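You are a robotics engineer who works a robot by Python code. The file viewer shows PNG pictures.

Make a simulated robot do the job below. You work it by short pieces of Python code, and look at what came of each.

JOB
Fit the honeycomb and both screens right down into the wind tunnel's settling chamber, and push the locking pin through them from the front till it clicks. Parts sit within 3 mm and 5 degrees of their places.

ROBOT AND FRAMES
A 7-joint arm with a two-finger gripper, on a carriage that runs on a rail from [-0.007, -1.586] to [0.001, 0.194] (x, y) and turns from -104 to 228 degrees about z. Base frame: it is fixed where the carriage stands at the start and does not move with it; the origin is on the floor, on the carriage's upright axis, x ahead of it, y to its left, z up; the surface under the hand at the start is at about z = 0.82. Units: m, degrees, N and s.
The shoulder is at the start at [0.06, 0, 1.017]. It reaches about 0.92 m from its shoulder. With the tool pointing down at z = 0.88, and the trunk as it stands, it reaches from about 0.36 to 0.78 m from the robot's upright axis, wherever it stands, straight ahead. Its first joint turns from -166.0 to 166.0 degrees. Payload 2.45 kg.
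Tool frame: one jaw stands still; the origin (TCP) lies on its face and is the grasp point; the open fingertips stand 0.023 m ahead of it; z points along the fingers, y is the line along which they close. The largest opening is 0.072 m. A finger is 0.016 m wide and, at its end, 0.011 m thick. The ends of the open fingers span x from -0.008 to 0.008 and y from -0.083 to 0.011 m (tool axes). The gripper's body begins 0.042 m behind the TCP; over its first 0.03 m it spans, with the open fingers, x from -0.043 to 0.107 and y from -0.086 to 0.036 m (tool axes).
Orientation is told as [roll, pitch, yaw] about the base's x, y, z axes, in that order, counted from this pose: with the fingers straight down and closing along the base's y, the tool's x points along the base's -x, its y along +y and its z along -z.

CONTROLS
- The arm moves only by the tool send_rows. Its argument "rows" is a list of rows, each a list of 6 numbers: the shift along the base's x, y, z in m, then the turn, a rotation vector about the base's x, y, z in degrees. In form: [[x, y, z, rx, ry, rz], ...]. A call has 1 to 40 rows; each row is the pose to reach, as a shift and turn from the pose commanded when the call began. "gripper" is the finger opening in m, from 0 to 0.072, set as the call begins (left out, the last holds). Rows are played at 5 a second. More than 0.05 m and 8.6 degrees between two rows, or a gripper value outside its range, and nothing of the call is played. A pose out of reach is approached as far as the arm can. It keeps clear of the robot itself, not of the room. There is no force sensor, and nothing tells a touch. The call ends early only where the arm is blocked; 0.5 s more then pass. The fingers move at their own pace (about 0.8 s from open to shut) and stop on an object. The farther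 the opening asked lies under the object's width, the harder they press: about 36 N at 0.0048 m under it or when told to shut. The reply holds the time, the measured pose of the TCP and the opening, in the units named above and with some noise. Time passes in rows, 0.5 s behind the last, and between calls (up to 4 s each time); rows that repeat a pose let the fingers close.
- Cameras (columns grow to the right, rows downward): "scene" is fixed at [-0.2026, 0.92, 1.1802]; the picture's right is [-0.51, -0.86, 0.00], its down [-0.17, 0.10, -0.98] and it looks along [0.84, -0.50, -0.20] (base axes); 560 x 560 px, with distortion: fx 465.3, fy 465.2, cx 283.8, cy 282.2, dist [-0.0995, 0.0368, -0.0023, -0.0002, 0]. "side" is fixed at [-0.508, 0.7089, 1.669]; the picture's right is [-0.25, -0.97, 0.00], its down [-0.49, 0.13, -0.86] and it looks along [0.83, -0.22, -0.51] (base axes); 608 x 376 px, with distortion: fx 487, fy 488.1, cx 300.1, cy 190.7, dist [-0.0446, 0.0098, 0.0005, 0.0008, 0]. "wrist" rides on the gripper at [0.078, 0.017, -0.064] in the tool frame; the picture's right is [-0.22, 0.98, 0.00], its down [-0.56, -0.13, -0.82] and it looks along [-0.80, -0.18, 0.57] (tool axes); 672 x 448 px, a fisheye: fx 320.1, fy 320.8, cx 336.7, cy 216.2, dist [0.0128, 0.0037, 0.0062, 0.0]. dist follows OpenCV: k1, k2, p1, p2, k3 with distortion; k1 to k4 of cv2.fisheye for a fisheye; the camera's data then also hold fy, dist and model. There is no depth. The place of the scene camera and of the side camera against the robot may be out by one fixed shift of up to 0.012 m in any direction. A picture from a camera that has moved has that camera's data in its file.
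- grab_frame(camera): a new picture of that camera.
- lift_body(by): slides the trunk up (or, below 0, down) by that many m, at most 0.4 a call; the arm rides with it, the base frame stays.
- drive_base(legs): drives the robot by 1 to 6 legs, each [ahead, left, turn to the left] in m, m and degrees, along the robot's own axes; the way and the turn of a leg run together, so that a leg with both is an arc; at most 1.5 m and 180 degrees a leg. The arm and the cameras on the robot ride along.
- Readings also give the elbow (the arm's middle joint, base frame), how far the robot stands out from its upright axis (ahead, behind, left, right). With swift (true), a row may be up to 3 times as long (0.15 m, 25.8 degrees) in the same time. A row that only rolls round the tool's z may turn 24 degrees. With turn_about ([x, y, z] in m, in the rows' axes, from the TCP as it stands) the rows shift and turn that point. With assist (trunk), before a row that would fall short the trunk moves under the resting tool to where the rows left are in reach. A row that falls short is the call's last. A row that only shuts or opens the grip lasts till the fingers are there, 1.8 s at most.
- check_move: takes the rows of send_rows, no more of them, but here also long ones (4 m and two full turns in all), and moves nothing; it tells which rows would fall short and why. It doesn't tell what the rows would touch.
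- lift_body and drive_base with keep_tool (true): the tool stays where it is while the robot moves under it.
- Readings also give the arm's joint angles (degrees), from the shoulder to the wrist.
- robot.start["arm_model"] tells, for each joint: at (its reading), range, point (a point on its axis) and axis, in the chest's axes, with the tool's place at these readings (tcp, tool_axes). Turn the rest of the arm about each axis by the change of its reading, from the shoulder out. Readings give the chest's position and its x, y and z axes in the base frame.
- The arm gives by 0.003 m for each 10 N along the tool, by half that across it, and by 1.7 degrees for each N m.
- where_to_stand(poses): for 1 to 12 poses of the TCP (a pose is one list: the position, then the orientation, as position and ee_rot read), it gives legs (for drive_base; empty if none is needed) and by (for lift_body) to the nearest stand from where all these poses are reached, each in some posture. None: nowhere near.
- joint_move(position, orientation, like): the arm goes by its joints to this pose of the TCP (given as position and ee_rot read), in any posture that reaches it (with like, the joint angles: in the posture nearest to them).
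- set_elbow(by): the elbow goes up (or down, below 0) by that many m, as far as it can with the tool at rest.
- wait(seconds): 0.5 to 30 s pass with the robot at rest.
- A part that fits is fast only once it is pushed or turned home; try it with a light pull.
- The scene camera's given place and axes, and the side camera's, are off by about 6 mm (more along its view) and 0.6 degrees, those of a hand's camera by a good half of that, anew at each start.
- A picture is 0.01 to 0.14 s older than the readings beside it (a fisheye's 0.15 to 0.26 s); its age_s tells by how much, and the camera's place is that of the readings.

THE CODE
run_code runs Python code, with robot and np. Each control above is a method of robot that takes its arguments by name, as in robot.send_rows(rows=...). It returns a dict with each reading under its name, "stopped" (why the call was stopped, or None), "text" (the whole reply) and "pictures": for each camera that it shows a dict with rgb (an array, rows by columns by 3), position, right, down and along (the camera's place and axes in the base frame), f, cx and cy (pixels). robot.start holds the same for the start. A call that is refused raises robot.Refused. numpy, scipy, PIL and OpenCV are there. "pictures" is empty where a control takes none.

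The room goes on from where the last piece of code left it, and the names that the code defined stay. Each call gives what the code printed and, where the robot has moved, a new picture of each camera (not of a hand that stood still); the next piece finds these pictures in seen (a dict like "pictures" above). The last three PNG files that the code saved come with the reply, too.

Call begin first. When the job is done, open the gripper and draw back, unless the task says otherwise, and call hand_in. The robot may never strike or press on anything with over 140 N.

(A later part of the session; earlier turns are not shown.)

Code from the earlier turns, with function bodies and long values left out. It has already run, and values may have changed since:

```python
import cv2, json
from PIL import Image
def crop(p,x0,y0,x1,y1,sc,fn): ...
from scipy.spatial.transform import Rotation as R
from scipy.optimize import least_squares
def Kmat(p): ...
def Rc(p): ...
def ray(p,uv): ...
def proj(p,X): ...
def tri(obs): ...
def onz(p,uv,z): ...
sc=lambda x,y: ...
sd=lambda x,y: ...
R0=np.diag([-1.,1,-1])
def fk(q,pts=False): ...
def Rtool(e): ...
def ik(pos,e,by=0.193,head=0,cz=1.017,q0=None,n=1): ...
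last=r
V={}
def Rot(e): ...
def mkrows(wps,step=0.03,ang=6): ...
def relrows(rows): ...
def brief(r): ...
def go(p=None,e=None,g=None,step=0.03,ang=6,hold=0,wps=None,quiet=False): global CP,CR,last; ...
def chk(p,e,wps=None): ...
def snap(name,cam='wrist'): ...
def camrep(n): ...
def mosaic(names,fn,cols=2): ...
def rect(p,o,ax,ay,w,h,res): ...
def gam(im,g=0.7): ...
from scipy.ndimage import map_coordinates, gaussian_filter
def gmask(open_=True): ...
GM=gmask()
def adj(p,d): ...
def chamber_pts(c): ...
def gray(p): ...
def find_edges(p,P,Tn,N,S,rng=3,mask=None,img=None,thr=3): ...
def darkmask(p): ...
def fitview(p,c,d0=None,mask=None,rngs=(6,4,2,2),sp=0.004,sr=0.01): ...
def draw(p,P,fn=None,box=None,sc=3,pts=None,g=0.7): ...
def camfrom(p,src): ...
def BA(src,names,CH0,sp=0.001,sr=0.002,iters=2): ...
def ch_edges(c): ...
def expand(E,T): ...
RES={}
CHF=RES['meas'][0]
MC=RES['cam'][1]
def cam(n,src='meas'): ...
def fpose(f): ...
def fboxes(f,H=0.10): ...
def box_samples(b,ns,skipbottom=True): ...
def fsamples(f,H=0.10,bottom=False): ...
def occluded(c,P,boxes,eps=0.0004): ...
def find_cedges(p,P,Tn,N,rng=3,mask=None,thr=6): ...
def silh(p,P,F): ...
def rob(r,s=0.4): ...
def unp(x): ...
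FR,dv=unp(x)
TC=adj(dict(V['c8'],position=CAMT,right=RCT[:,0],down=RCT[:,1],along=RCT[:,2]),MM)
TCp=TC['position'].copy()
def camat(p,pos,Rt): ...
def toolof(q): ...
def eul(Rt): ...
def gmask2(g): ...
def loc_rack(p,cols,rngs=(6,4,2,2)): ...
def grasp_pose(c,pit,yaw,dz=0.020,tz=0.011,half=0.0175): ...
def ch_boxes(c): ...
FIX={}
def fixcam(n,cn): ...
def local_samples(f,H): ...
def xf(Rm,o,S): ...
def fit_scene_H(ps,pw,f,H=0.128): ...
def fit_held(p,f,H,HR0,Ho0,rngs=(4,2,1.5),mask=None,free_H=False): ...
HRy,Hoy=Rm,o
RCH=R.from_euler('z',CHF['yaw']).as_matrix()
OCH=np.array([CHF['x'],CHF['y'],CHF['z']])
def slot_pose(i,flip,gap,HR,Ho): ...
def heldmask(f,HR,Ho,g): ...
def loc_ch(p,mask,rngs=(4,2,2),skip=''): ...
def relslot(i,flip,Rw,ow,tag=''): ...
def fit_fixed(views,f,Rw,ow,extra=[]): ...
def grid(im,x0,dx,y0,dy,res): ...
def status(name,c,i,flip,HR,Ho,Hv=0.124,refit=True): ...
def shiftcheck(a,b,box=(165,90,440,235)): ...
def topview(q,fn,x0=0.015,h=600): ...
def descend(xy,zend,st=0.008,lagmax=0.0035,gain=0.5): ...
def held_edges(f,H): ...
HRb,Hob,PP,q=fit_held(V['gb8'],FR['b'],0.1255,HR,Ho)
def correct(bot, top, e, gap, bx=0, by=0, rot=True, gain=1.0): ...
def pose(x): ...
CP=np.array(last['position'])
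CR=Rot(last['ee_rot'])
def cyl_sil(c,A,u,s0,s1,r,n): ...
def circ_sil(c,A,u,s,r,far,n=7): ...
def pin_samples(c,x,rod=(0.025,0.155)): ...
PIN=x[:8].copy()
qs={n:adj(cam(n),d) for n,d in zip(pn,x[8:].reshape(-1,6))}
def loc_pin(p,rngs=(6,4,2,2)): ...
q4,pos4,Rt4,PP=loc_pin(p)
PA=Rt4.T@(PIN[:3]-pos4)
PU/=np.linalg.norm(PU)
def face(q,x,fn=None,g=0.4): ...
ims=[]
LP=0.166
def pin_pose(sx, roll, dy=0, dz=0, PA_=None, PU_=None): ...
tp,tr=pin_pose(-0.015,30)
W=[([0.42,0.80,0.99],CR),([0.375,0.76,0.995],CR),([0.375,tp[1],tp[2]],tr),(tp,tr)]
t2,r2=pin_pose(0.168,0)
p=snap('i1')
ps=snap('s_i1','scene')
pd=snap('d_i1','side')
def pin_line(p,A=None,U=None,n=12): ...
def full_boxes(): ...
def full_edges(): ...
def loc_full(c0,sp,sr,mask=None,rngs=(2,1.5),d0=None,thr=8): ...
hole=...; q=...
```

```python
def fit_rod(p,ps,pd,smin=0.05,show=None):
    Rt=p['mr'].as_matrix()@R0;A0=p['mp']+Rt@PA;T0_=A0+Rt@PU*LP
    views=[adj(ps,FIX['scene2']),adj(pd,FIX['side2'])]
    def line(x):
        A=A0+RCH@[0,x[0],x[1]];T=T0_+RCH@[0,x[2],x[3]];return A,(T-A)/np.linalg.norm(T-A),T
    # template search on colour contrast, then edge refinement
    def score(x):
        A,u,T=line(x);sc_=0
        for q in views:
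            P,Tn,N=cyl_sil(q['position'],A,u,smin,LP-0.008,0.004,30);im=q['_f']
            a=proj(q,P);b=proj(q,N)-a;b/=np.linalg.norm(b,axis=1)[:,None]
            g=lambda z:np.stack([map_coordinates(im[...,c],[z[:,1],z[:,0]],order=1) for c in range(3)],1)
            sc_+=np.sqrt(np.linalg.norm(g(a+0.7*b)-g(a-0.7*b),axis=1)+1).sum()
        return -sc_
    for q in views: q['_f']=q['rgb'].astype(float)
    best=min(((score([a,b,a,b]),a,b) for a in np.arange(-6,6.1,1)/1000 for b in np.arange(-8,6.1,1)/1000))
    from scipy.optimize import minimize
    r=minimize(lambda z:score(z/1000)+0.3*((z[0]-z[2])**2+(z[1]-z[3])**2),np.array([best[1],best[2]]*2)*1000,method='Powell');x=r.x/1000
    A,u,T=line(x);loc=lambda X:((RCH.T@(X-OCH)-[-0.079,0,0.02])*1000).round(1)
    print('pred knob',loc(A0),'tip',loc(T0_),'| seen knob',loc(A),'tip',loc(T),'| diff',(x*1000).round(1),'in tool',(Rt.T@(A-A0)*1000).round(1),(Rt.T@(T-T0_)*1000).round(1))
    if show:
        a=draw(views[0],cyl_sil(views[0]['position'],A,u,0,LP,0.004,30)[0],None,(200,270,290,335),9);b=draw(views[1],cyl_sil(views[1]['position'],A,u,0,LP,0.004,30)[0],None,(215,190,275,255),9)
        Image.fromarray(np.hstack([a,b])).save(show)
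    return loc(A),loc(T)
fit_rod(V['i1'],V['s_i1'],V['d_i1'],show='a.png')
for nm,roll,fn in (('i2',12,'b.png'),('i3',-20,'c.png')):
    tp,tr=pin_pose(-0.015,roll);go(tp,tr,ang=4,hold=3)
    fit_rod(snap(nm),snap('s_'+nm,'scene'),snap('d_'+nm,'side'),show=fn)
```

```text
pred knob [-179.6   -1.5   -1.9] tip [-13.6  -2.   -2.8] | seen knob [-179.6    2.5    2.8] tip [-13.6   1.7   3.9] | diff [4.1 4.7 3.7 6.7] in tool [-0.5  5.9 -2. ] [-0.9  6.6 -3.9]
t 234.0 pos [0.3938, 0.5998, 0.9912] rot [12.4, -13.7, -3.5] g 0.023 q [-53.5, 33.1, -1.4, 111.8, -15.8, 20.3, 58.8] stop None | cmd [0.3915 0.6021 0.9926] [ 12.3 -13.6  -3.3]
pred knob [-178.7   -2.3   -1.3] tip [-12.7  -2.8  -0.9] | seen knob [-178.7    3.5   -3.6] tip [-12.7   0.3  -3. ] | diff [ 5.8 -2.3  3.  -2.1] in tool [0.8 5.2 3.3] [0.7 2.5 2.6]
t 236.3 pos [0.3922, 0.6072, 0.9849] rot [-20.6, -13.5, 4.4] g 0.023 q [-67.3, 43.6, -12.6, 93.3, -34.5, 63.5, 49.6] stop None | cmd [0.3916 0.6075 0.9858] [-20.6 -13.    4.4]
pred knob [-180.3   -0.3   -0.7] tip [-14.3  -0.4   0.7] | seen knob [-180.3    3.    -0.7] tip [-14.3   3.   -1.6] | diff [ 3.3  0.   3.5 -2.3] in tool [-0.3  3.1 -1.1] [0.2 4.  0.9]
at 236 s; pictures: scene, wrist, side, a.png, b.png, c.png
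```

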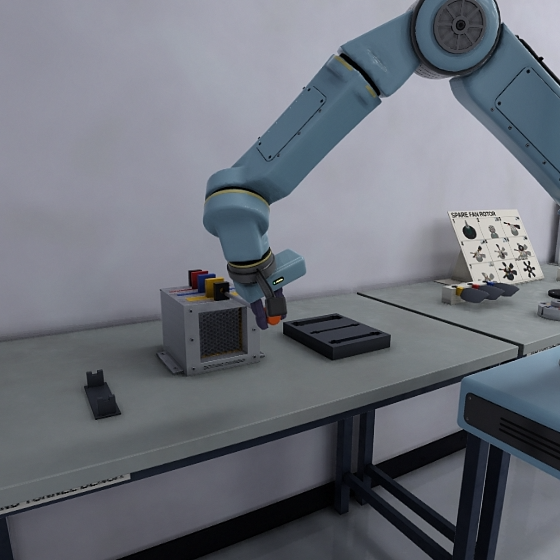

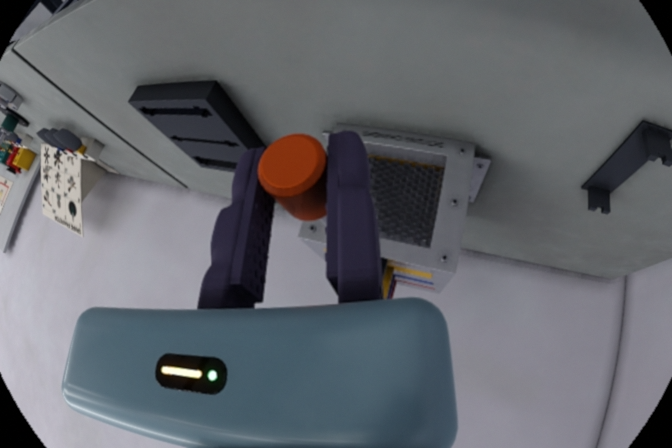

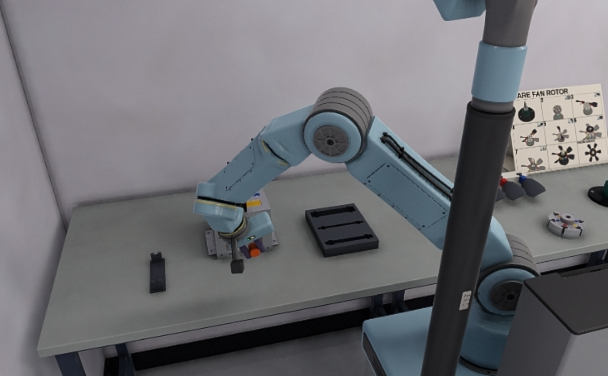

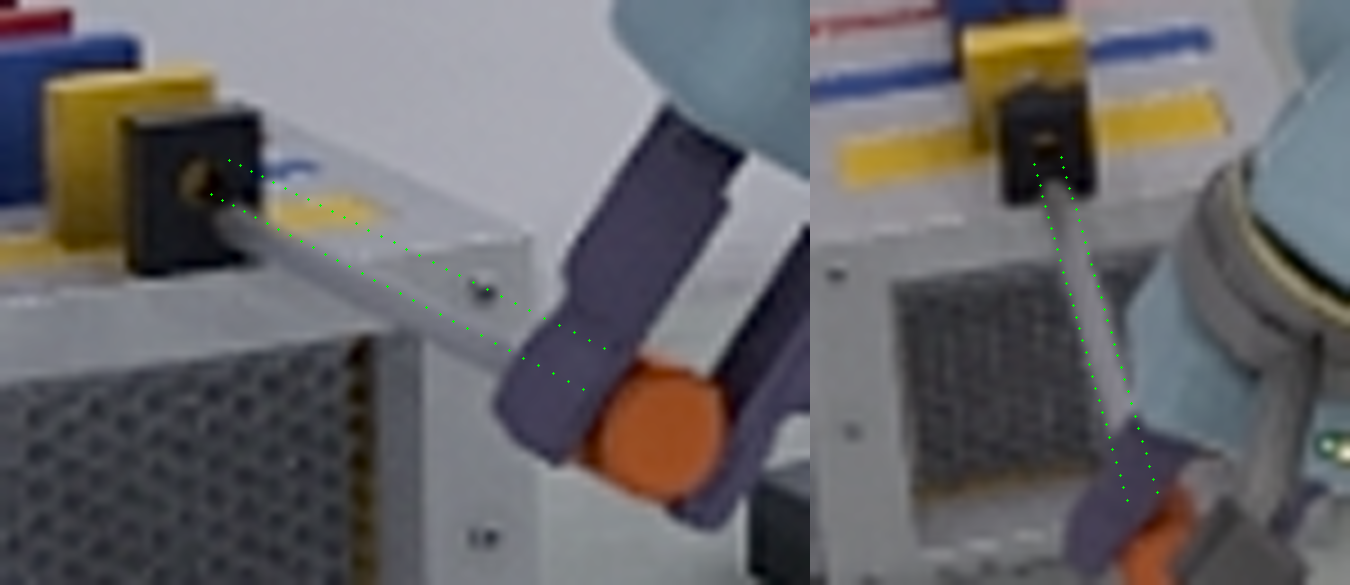

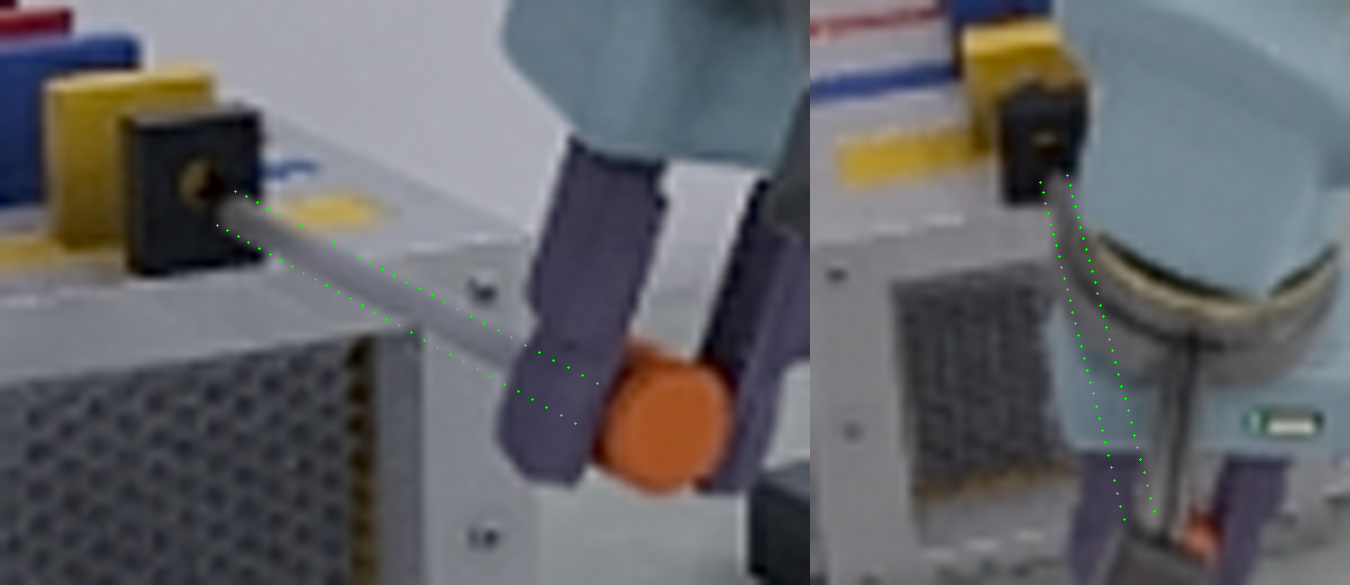

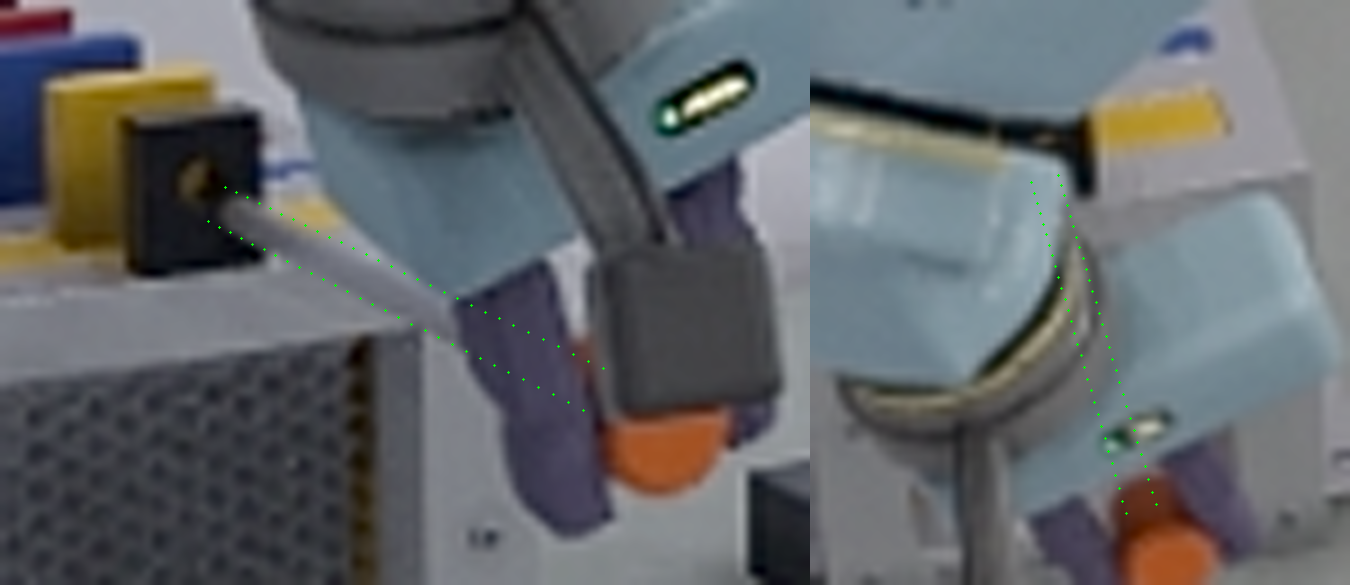

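```python
def pinmask(g):
    m=gmask2(g);P=np.vstack([circ_sil(TCp,PA,PU,s_,0.0135,f_,9)[0] for s_ in (0.002,-0.028) for f_ in (0,1)]+[cyl_sil(TCp,PA,PU,-0.028,0.002,0.0135,3)[0]])
    cv2.fillConvexPoly(m,cv2.convexHull(proj(TC,P).astype(np.int32)),1);return m
ims=[]
for n in ('i1','i2','i3'):
    p=V[n];q,d,PP=loc_full(cam(p),0.003,0.002,pinmask(0.023),rngs=(4,3,2,1.5),thr=4);pos,Rt=toolof(q)
    loc=lambda X:((RCH.T@(X-OCH)-[-0.079,0,0.02])*1000).round(1)
    print(n,'vis-meas',((pos-p['mp'])*1000).round(1),np.degrees(d[3:]).round(2),len(PP),'knob',loc(pos+Rt@PA),'tip',loc(pos+Rt@(PA+PU*LP)))
    ims.append(draw(q,PP,None,(255,115,480,315),3))
Image.fromarray(np.vstack([np.hstack(ims[:2]),np.hstack([ims[2],ims[2]*0])])).save('a.png')
```

```text
i1 vis-meas [ 0.6  1.  -0.6] [0.02 0.07 0.02] 90 knob [-179.    -0.5   -2.6] tip [-13.   -0.8  -3.4]
i2 vis-meas [-0.1  1.6 -0.2] [ 0.06 -0.08  0.06] 112 knob [-178.9   -0.7   -1.5] tip [-12.9  -1.4  -1.3]
i3 vis-meas [-0.6  0.8 -0.8] [ 0.1  -0.08 -0.  ] 90 knob [-181.     0.5   -1.6] tip [-15.    0.   -0.4]
at 236 s; pictures: a.png
```

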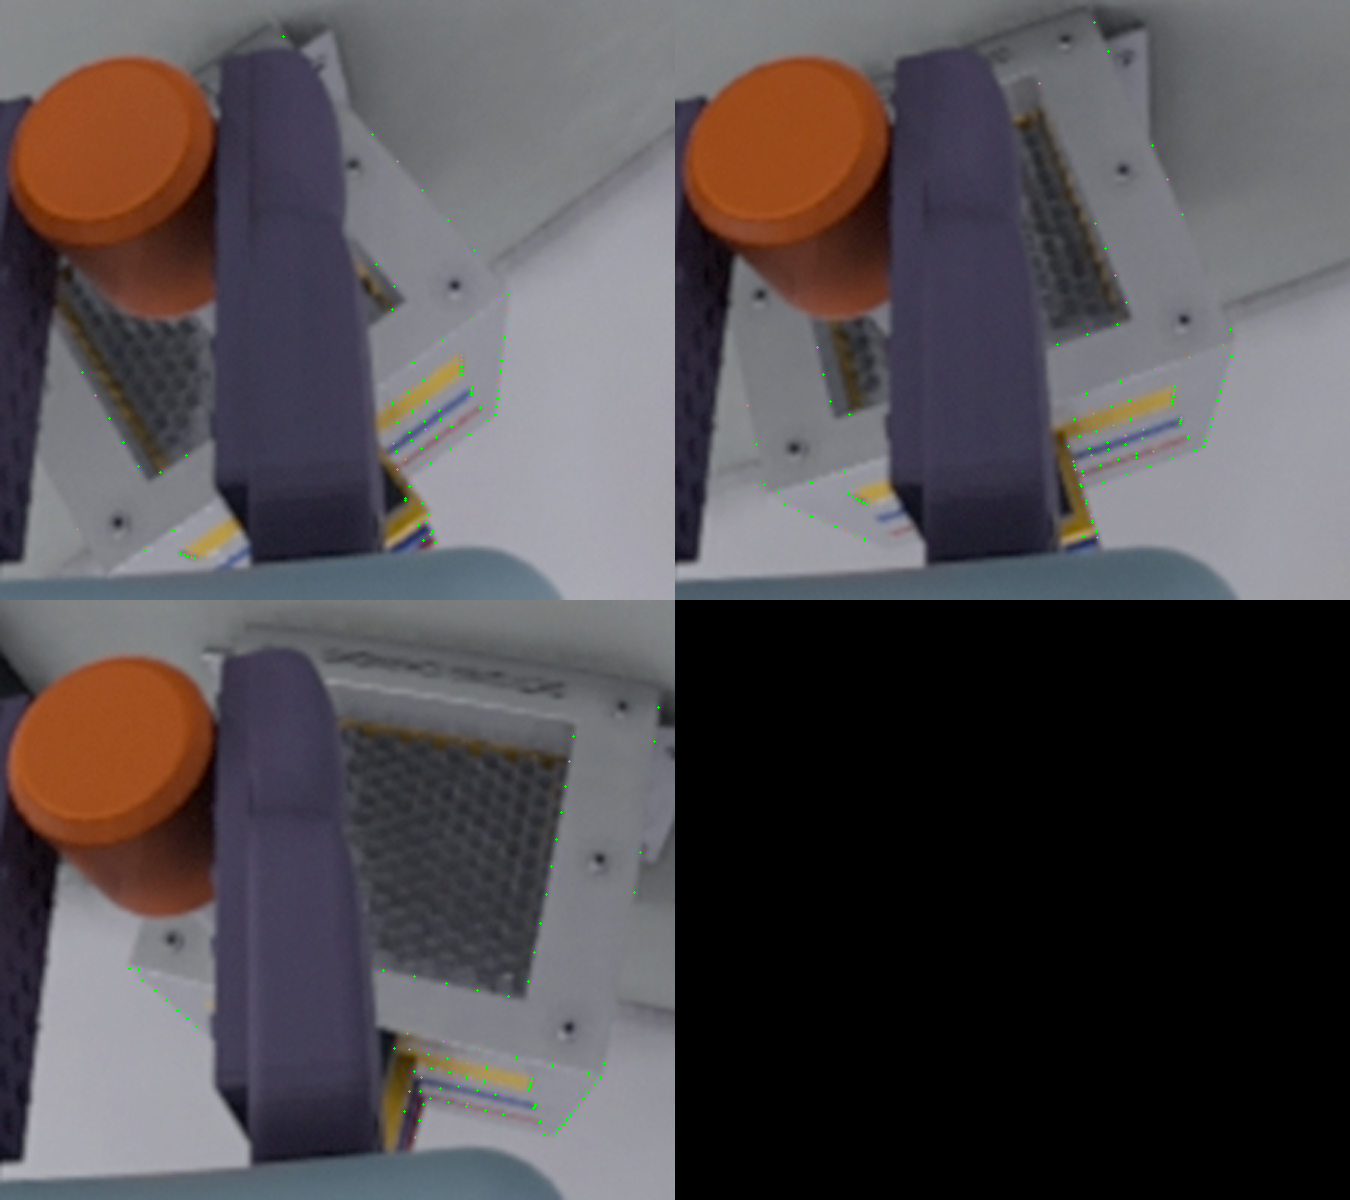

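```python
# take a droop of 0.5 deg into the model
Rt=V['i2']['mr'].as_matrix()@R0
PU=PU+Rt.T@np.array([0,0.0003,-0.0013])/LP;PU/=np.linalg.norm(PU);PA=PA+Rt.T@np.array([0,0.0002,-0.0007])
tp,tr=pin_pose(-0.015,29,dz=0.001);go(tp,tr,ang=4,hold=1)
tp,tr=pin_pose(-0.007,29,dz=0.001);go(tp,tr,step=0.003,hold=3)
loc=lambda X:((RCH.T@(X-OCH)-[-0.079,0,0.02])*1000).round(1)
def pinstat(nm,fn='a.png',side=True):
    p=snap(nm);ps=snap('s_'+nm,'scene');pd=snap('d_'+nm,'side')
    q,d,PP=loc_full(cam(p),0.002,0.002,pinmask(0.023),rngs=(3,2,1.5),thr=4);pos,Rt=toolof(q)
    print(nm,'vis-meas',((pos-p['mp'])*1000).round(1),len(PP),'knob',loc(pos+Rt@PA),'tip',loc(pos+Rt@(PA+PU*LP)))
    A=OCH+RCH@[-0.079,0,0.02];u=RCH[:,0];ims=[]
    for qq,box,sc_ in ((adj(ps,FIX['scene2']),(208,275,268,320),13),(adj(pd,FIX['side2']),(226,193,266,238),13)):
        P=np.vstack([cyl_sil(qq['position'],A,u,-0.16,0,0.004,33)[0],A]);ims.append(draw(qq,P,None,box,sc_,g=0.6))
    Image.fromarray(np.hstack(ims)).save(fn);return pos,Rt
pinstat('i4');
```

```text
t 239.3 pos [0.3922, 0.5979, 0.9933] rot [29.5, -12.7, -7.5] g 0.023 q [-38.4, 31.6, 13.1, 120.5, -7.3, -3.1, 60.6] stop None | cmd [0.3914 0.5976 0.9962] [ 29.8 -12.5  -7.5]
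t 240.8 pos [0.401, 0.5973, 0.994] rot [29.4, -12.7, -7.5] g 0.023 q [-37.1, 32.2, 13.9, 119.4, -8.0, -2.1, 59.9] stop None | cmd [0.3994 0.5975 0.9962] [ 29.8 -12.5  -7.5]
i4 vis-meas [-0.   0.7  0.8] 95 knob [-171.4    0.4   -0.3] tip [-5.4  0.   0.1]
at 241 s; pictures: scene, wrist, side, a.png
```

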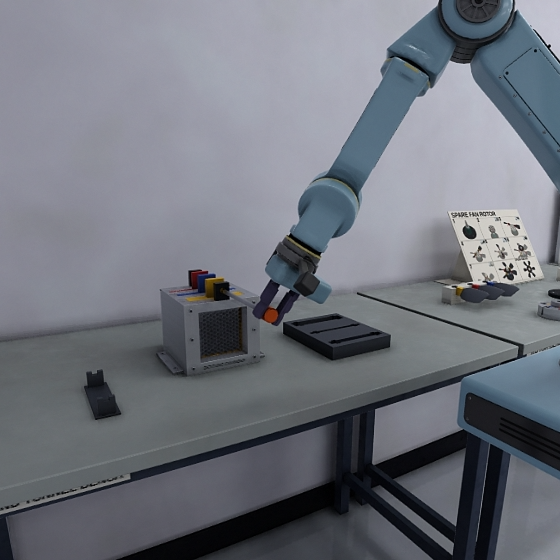

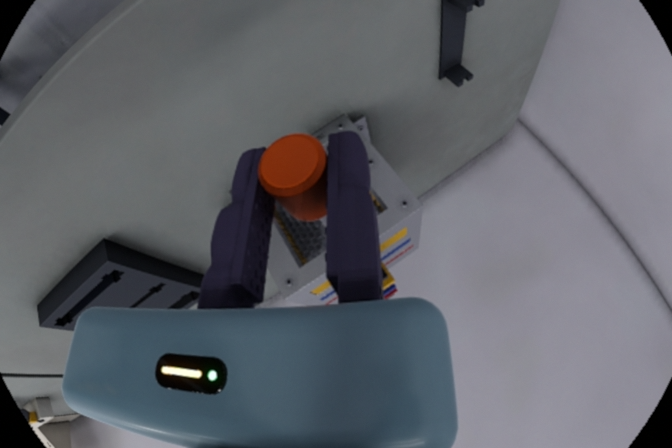

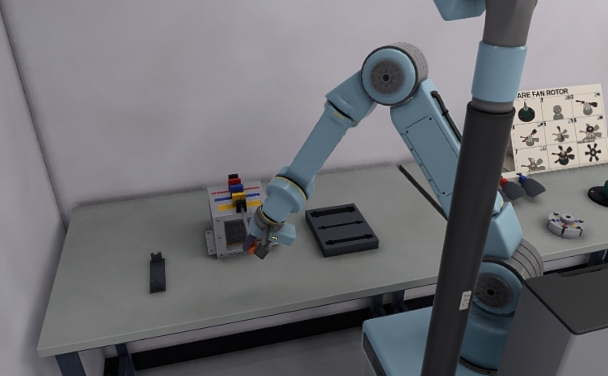

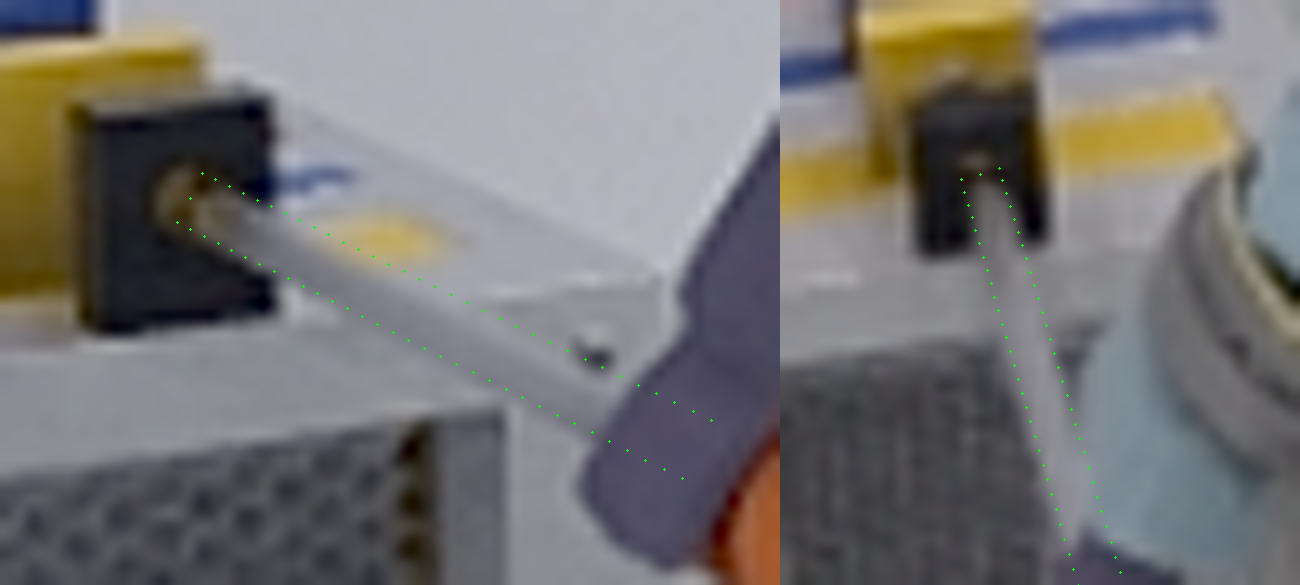

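```python
AXC=RCH[:,0]
def feed(dist,st=0.004,lagmax=0.0025,base=None):
    b=(np.array(last['position'])-CP)[0] if base is None else base
    for i in range(int(round(dist/st))):
        go(CP+AXC*st,CR,step=0.002,quiet=True)
        m=np.array(last['position']);lag=b-(m-CP)[0]
        Rt=Rot(last['ee_rot']).as_matrix()@R0
        print('knob',loc(m+Rt@PA),'tip',loc(m+Rt@(PA+PU*LP)),'lag',round(lag*1000,1),last['grip_width'],last['joint angles'][5])
        if lag>lagmax or last['stopped']: print('STOP');return False
    return True
go(CP+[0,-0.0003,0.0003],CR,quiet=True)
feed(0.024,base=0.001)
pinstat('i5');
```

```text
knob [-166.5   -0.3   -0.7] tip [-0.5 -0.7 -0.2] lag -1.5 0.023 -1.6
knob [-163.4   -1.5   -0.4] tip [ 2.6 -1.9  0.1] lag -0.6 0.023 -1.3
knob [-159.8   -1.8   -0.4] tip [ 6.2 -1.9  0.1] lag -0.2 0.023 -1.0
knob [-156.3   -2.3   -0.5] tip [ 9.7 -2.6 -0. ] lag 0.3 0.023 -0.5
knob [-153.9   -1.8   -0.2] tip [12.1 -2.2  0.3] lag 1.9 0.023 0.0
knob [-148.    -0.7   -0.3] tip [18.  -1.1  0.2] lag 0.0 0.023 0.3
i5 vis-meas [-0.1  0.6  0.3] 95 knob [-148.1   -0.1   -0. ] tip [17.9 -0.4  0.4]
at 246 s; pictures: scene, wrist, side, a.png
```

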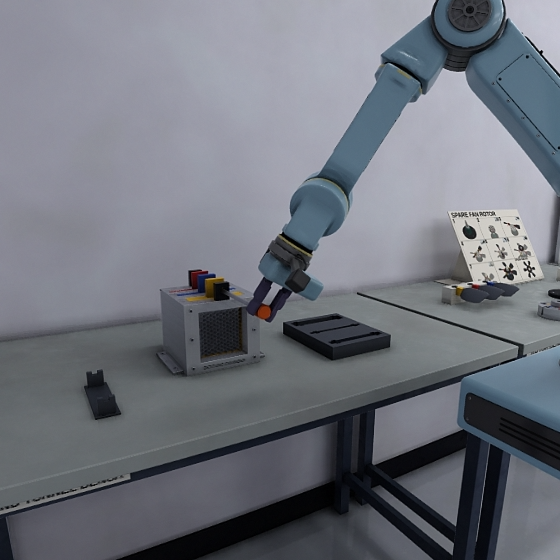

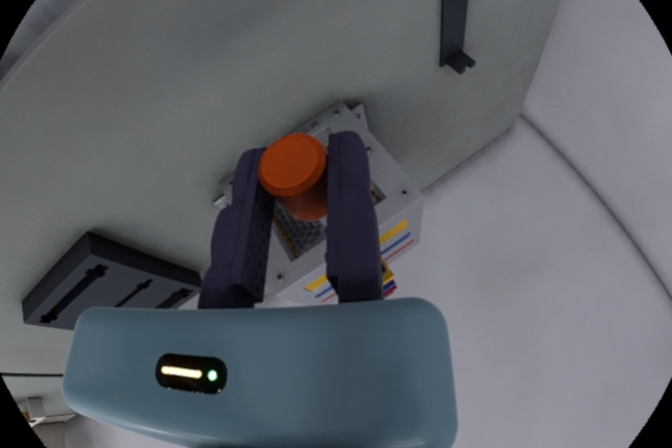

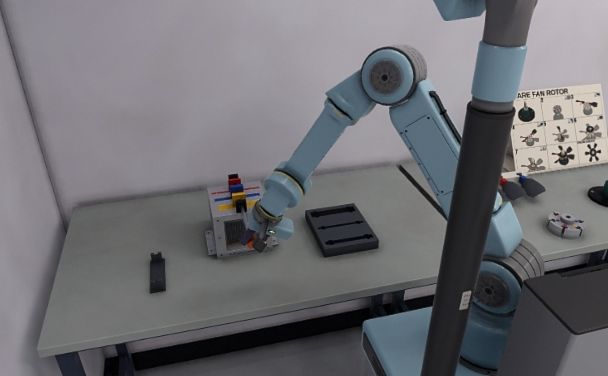

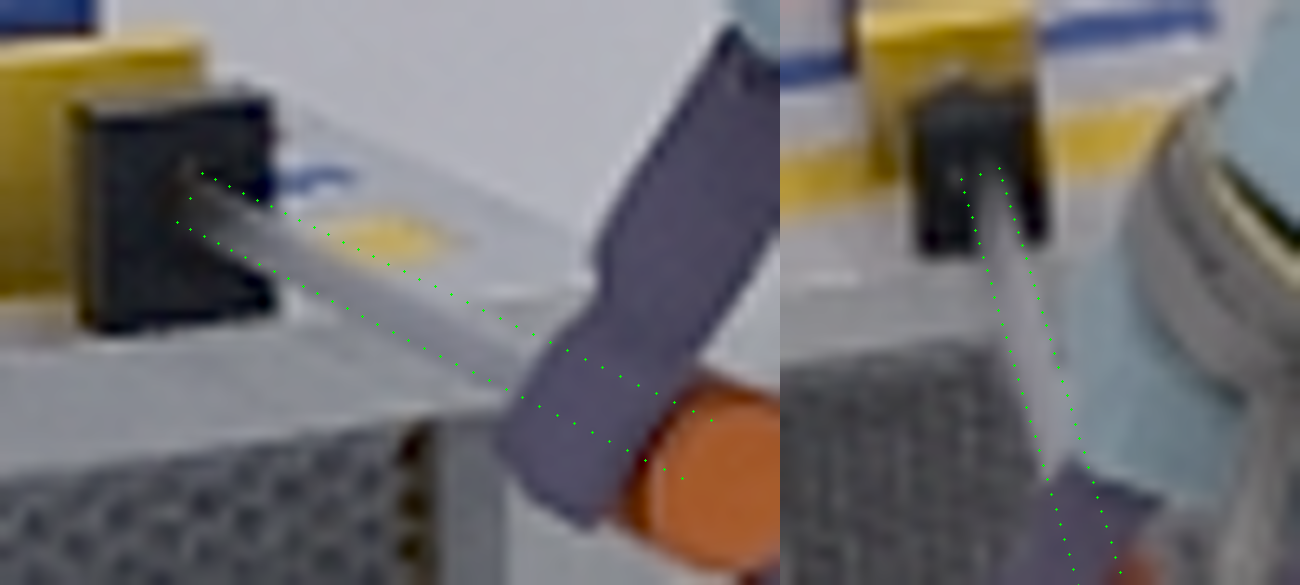

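```python
go(CP+[0,0.0003,0],CR,quiet=True)
feed(0.080,st=0.005,base=0.001,lagmax=0.003)
pinstat('i6');
```

```text
knob [-141.3    0.1    0.1] tip [24.7  0.1  0.6] lag -1.7 0.023 1.1
knob [-138.7   -0.1   -0.2] tip [27.3  0.1  0.6] lag 0.7 0.023 1.7
knob [-134.6    0.3    0.8] tip [31.4  0.2  1.6] lag 1.6 0.023 2.0
knob [-129.    -0.5    0.5] tip [37.  -0.6  1.3] lag 1.0 0.023 2.7
knob [-123.2   -0.8   -0.4] tip [42.8 -1.   0.6] lag 0.3 0.023 3.1
knob [-117.9   -1.     1.2] tip [48.1 -1.4  1.3] lag -0.1 0.023 4.1
knob [-114.8   -0.8   -0.1] tip [51.2 -1.1  0.4] lag 1.8 0.023 4.4
knob [-107.1    0.6    0.6] tip [58.9  0.2  0.7] lag -0.9 0.023 5.1
knob [-102.8    0.4    0.1] tip [63.2  0.   0.6] lag -0.2 0.023 5.7
knob [-96.6   0.6   1.2] tip [69.4  0.3  1.7] lag -1.4 0.023 6.5
knob [-94.7   0.    0.3] tip [71.3 -0.2  0.8] lag 1.7 0.023 6.5
knob [-88.7  -0.5   1.1] tip [77.3 -0.1  0.8] lag 0.7 0.023 7.6
knob [-86.2   0.    1. ] tip [79.8 -0.2  0.1] lag 3.1 0.023 8.2
STOP
i6 vis-meas [-1.1  0.8  0.1] 116 knob [-87.3   0.8   1.1] tip [78.7  0.6  0.3]
at 259 s; pictures: scene, wrist, side, a.png
```

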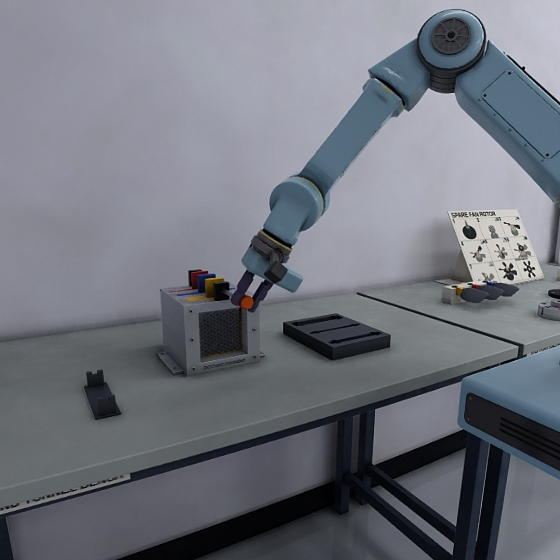

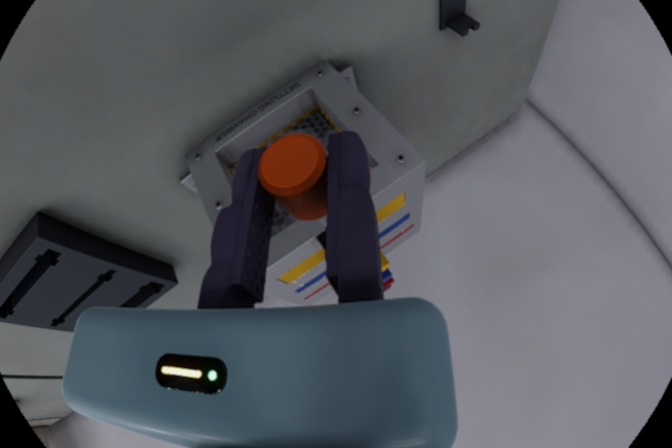

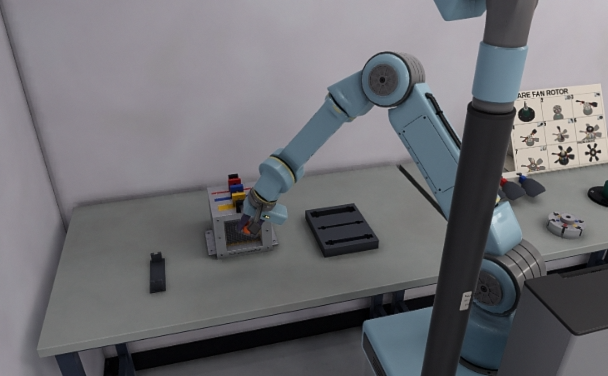

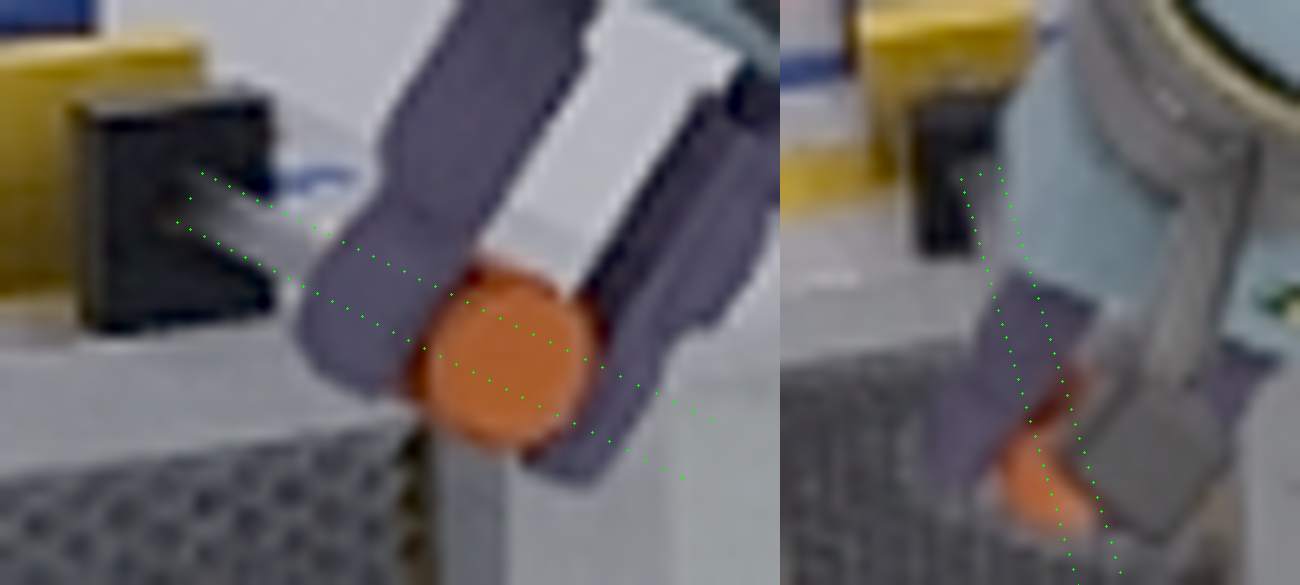

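```python
def knobshift(a,b):
    def c(n):
        im=V[n]['rgb'][120:235,245:335].astype(float);m=(im[...,0]>1.6*im[...,2]+15)&(im[...,0]>1.5*im[...,1]);yy,xx=np.nonzero(m);return np.array([xx.mean(),yy.mean(),m.sum(),yy.min(),yy.max()])
    return (c(b)-c(a)).round(2)
print('knob in image',knobshift('i4','i6'),knobshift('gp6','i4'))
go(CP-AXC*0.007,CR,step=0.002)
go(CP+[0,-0.0011,0],CR,hold=1)
pinstat('i7');
feed(0.016,st=0.004,base=0.001,lagmax=0.003)
pinstat('i8');print('knob in image',knobshift('i4','i8'))
```

```text
knob in image [ -0.46  -0.52 -27.   -14.    -1.  ] [  0.36  -0.33 -31.     1.     0.  ]
t 259.6 pos [0.4862, 0.5955, 0.9947] rot [29.8, -12.6, -7.3] g 0.023 q [-24.8, 38.8, 21.8, 107.1, -13.1, 7.3, 51.3] stop None | cmd [0.4814 0.597  0.9965] [ 29.8 -12.5  -7.5]
t 260.4 pos [0.4841, 0.596, 0.995] rot [29.7, -12.4, -7.2] g 0.023 q [-24.7, 38.6, 22.0, 107.4, -13.1, 7.3, 51.2] stop None | cmd [0.4814 0.5959 0.9965] [ 29.8 -12.5  -7.5]
i7 vis-meas [-0.2  0.8  0.8] 120 knob [-88.5  -0.1   0.6] tip [77.5  0.6  0.3]
knob [-88.1  -0.3   0.5] tip [77.9  0.3 -0.7] lag 2.0 0.023 8.0
knob [-87.    0.   -0.3] tip [79.   0.1 -0.9] lag 4.9 0.023 8.1
STOP
i8 vis-meas [-0.4  0.3  1.6] 119 knob [-87.4   0.3   1.2] tip [78.6  0.4  0.3]
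knob in image [-0.31 -0.47  6.   -1.   -1.  ]
at 262 s; pictures: scene, wrist, side, a.png
```

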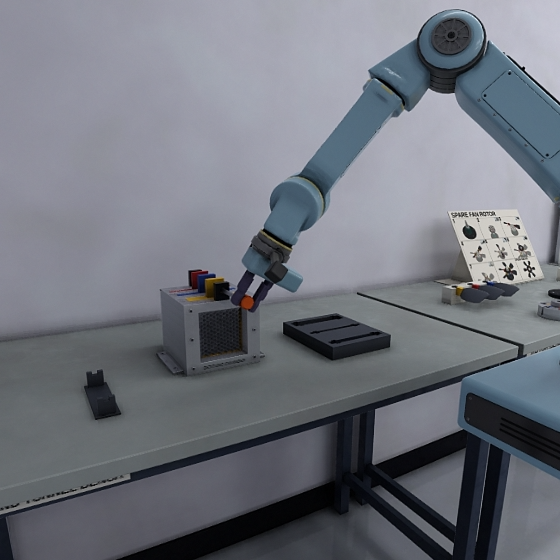

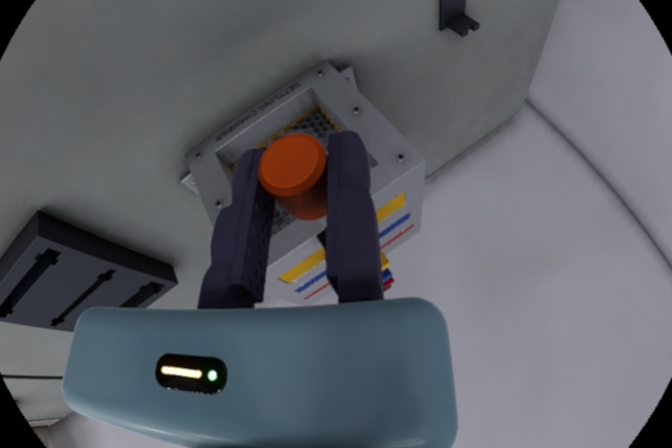

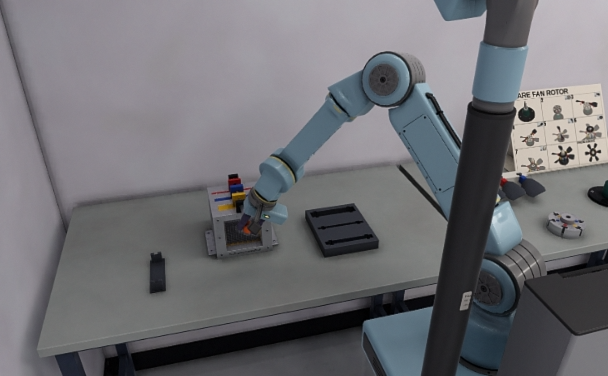

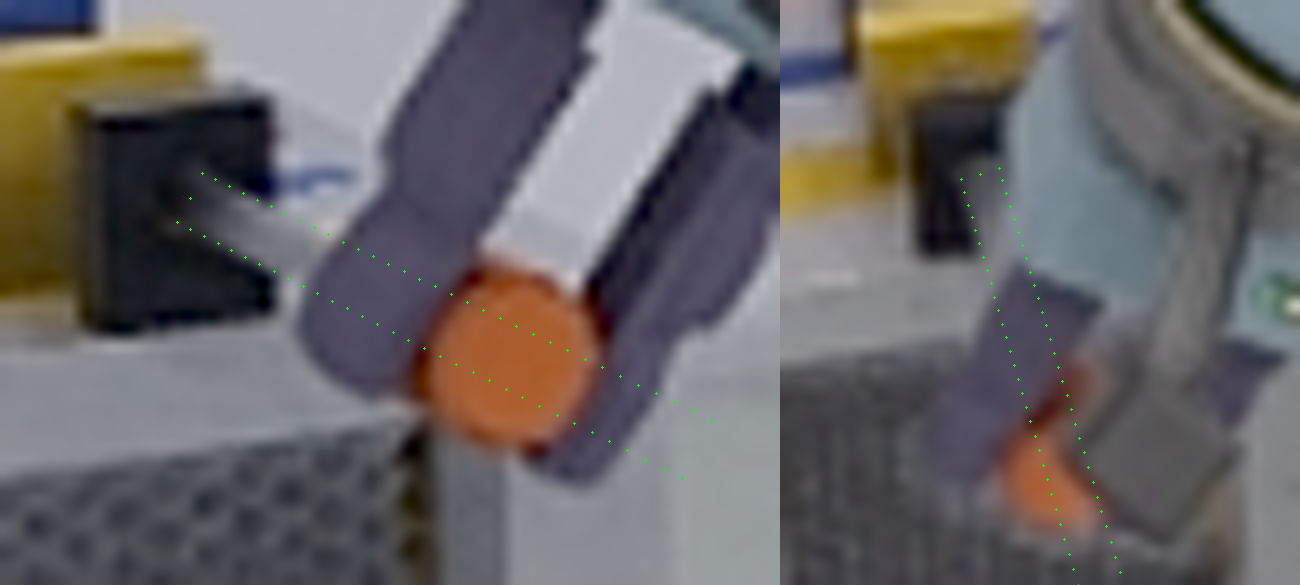

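```python
a=np.hstack([cv2.resize(gam(V[n]['rgb'][172:215,222:256],0.6),None,fx=13,fy=13,interpolation=cv2.INTER_CUBIC) for n in ('d_i1','d_i5','d_i8')])
b=np.hstack([cv2.resize(gam(V[n]['rgb'][265:305,184:236],0.6),None,fx=8.5,fy=8.5,interpolation=cv2.INTER_CUBIC) for n in ('s_i1','s_i5','s_i8')])
Image.fromarray(a).save('a.png');Image.fromarray(b).save('b.png')
# pin tip shape from the earlier views
ims=[grid(gam(rect(qs[n],[0.630,0.8306+0.010,0.8520],[1,0,0],[0,-1,0],600,400,0.00005),0.8),630,1,10,-1,0.00005) for n in ('p1','p3')]
Image.fromarray(np.hstack(ims)).save('c.png')
```

```text
at 262 s; pictures: a.png, b.png, c.png
```

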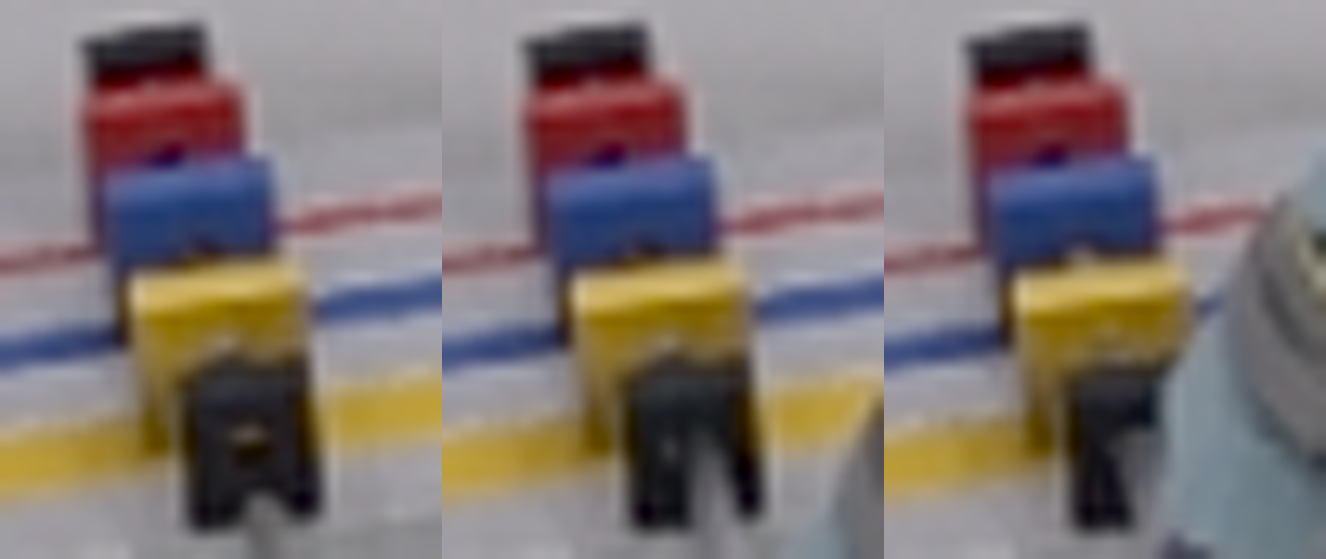

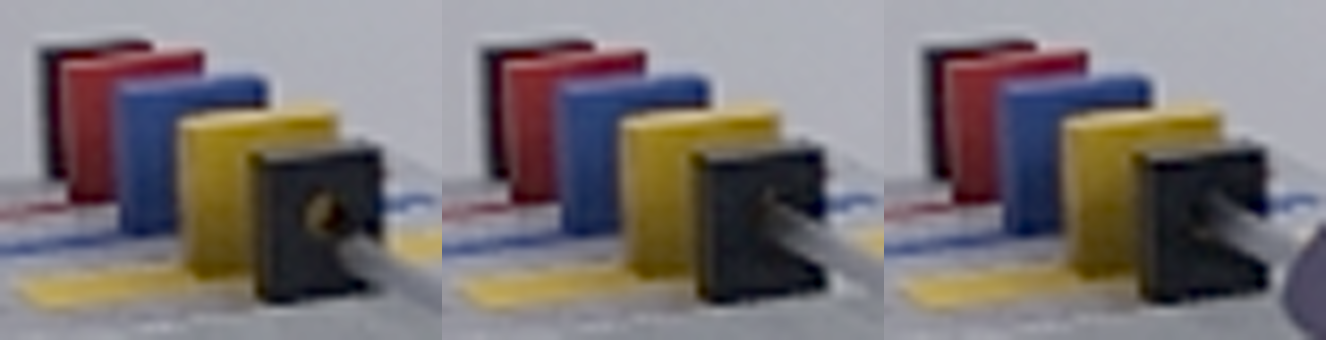

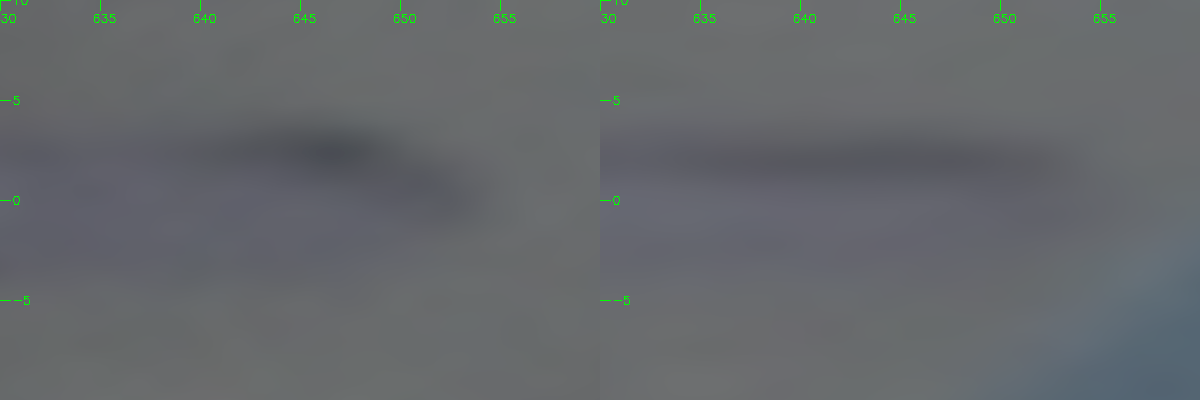

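```python
go(CP-AXC*0.0045,CR,step=0.002,hold=1)
go(g=0.038,hold=3);p=snap('i9')
Rt=CR.as_matrix()@R0
go(CP+Rt@[0,0.005,0],CR)
go(CP-Rt[:,2]*0.04,CR,step=0.01)
go(CP+[0,0,0.04],CR,step=0.02)
go([0.60,0.56,1.07],[0,10,45],ang=7,step=0.02,g=0.072)
go([0.655,0.555,1.05],[0,10,85],ang=7,step=0.02,hold=3);p=snap('j1')
crop(gam(p['rgb'],0.6),170,20,520,250,4,'a.png')
```

```text
t 263.1 pos [0.4854, 0.5962, 0.9947] rot [29.7, -12.5, -7.4] g 0.023 q [-24.7, 38.9, 21.9, 106.9, -13.0, 7.5, 51.1] stop None | cmd [0.4849 0.5958 0.9965] [ 29.8 -12.5  -7.5]
t 264.3 pos [0.486, 0.5962, 0.995] rot [29.7, -12.4, -7.7] g 0.0375 q [-24.9, 38.8, 21.6, 106.9, -12.9, 7.4, 51.3] stop None | cmd [0.4849 0.5958 0.9965] [ 29.8 -12.5  -7.5]
t 265.0 pos [0.4847, 0.5995, 0.9971] rot [29.8, -12.5, -7.7] g 0.0375 q [-25.4, 38.7, 21.4, 106.5, -12.8, 8.0, 51.4] stop None | cmd [0.485  0.6002 0.9989] [ 29.8 -12.5  -7.5]
t 266.5 pos [0.4768, 0.5808, 1.0307] rot [29.7, -12.5, -7.6] g 0.0375 q [-21.6, 33.9, 24.8, 109.3, -12.6, 10.9, 49.5] stop None | cmd [0.4749 0.5815 1.0328] [ 29.8 -12.5  -7.5]
t 267.6 pos [0.4762, 0.5811, 1.0723] rot [29.7, -12.5, -7.6] g 0.0375 q [-18.4, 30.7, 29.2, 107.2, -16.5, 17.7, 50.6] stop None | cmd [0.4749 0.5815 1.0728] [ 29.8 -12.5  -7.5]
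t 269.9 pos [0.6032, 0.5597, 1.0692] rot [-0.1, 10.0, 44.9] g 0.0717 q [-26.6, 58.5, 24.4, 45.0, -56.4, 109.1, -36.3] stop None | cmd [0.6  0.56 1.07] [-0. 10. 45.]
t 271.8 pos [0.6556, 0.5538, 1.0472] rot [-0.1, 9.9, 85.0] g 0.0717 q [-29.3, 68.2, 21.5, 26.3, -65.5, 115.1, -84.7] stop None | cmd [0.655 0.555 1.05 ] [-0. 10. 85.]
at 272 s; pictures: scene, wrist, side, a.png
```

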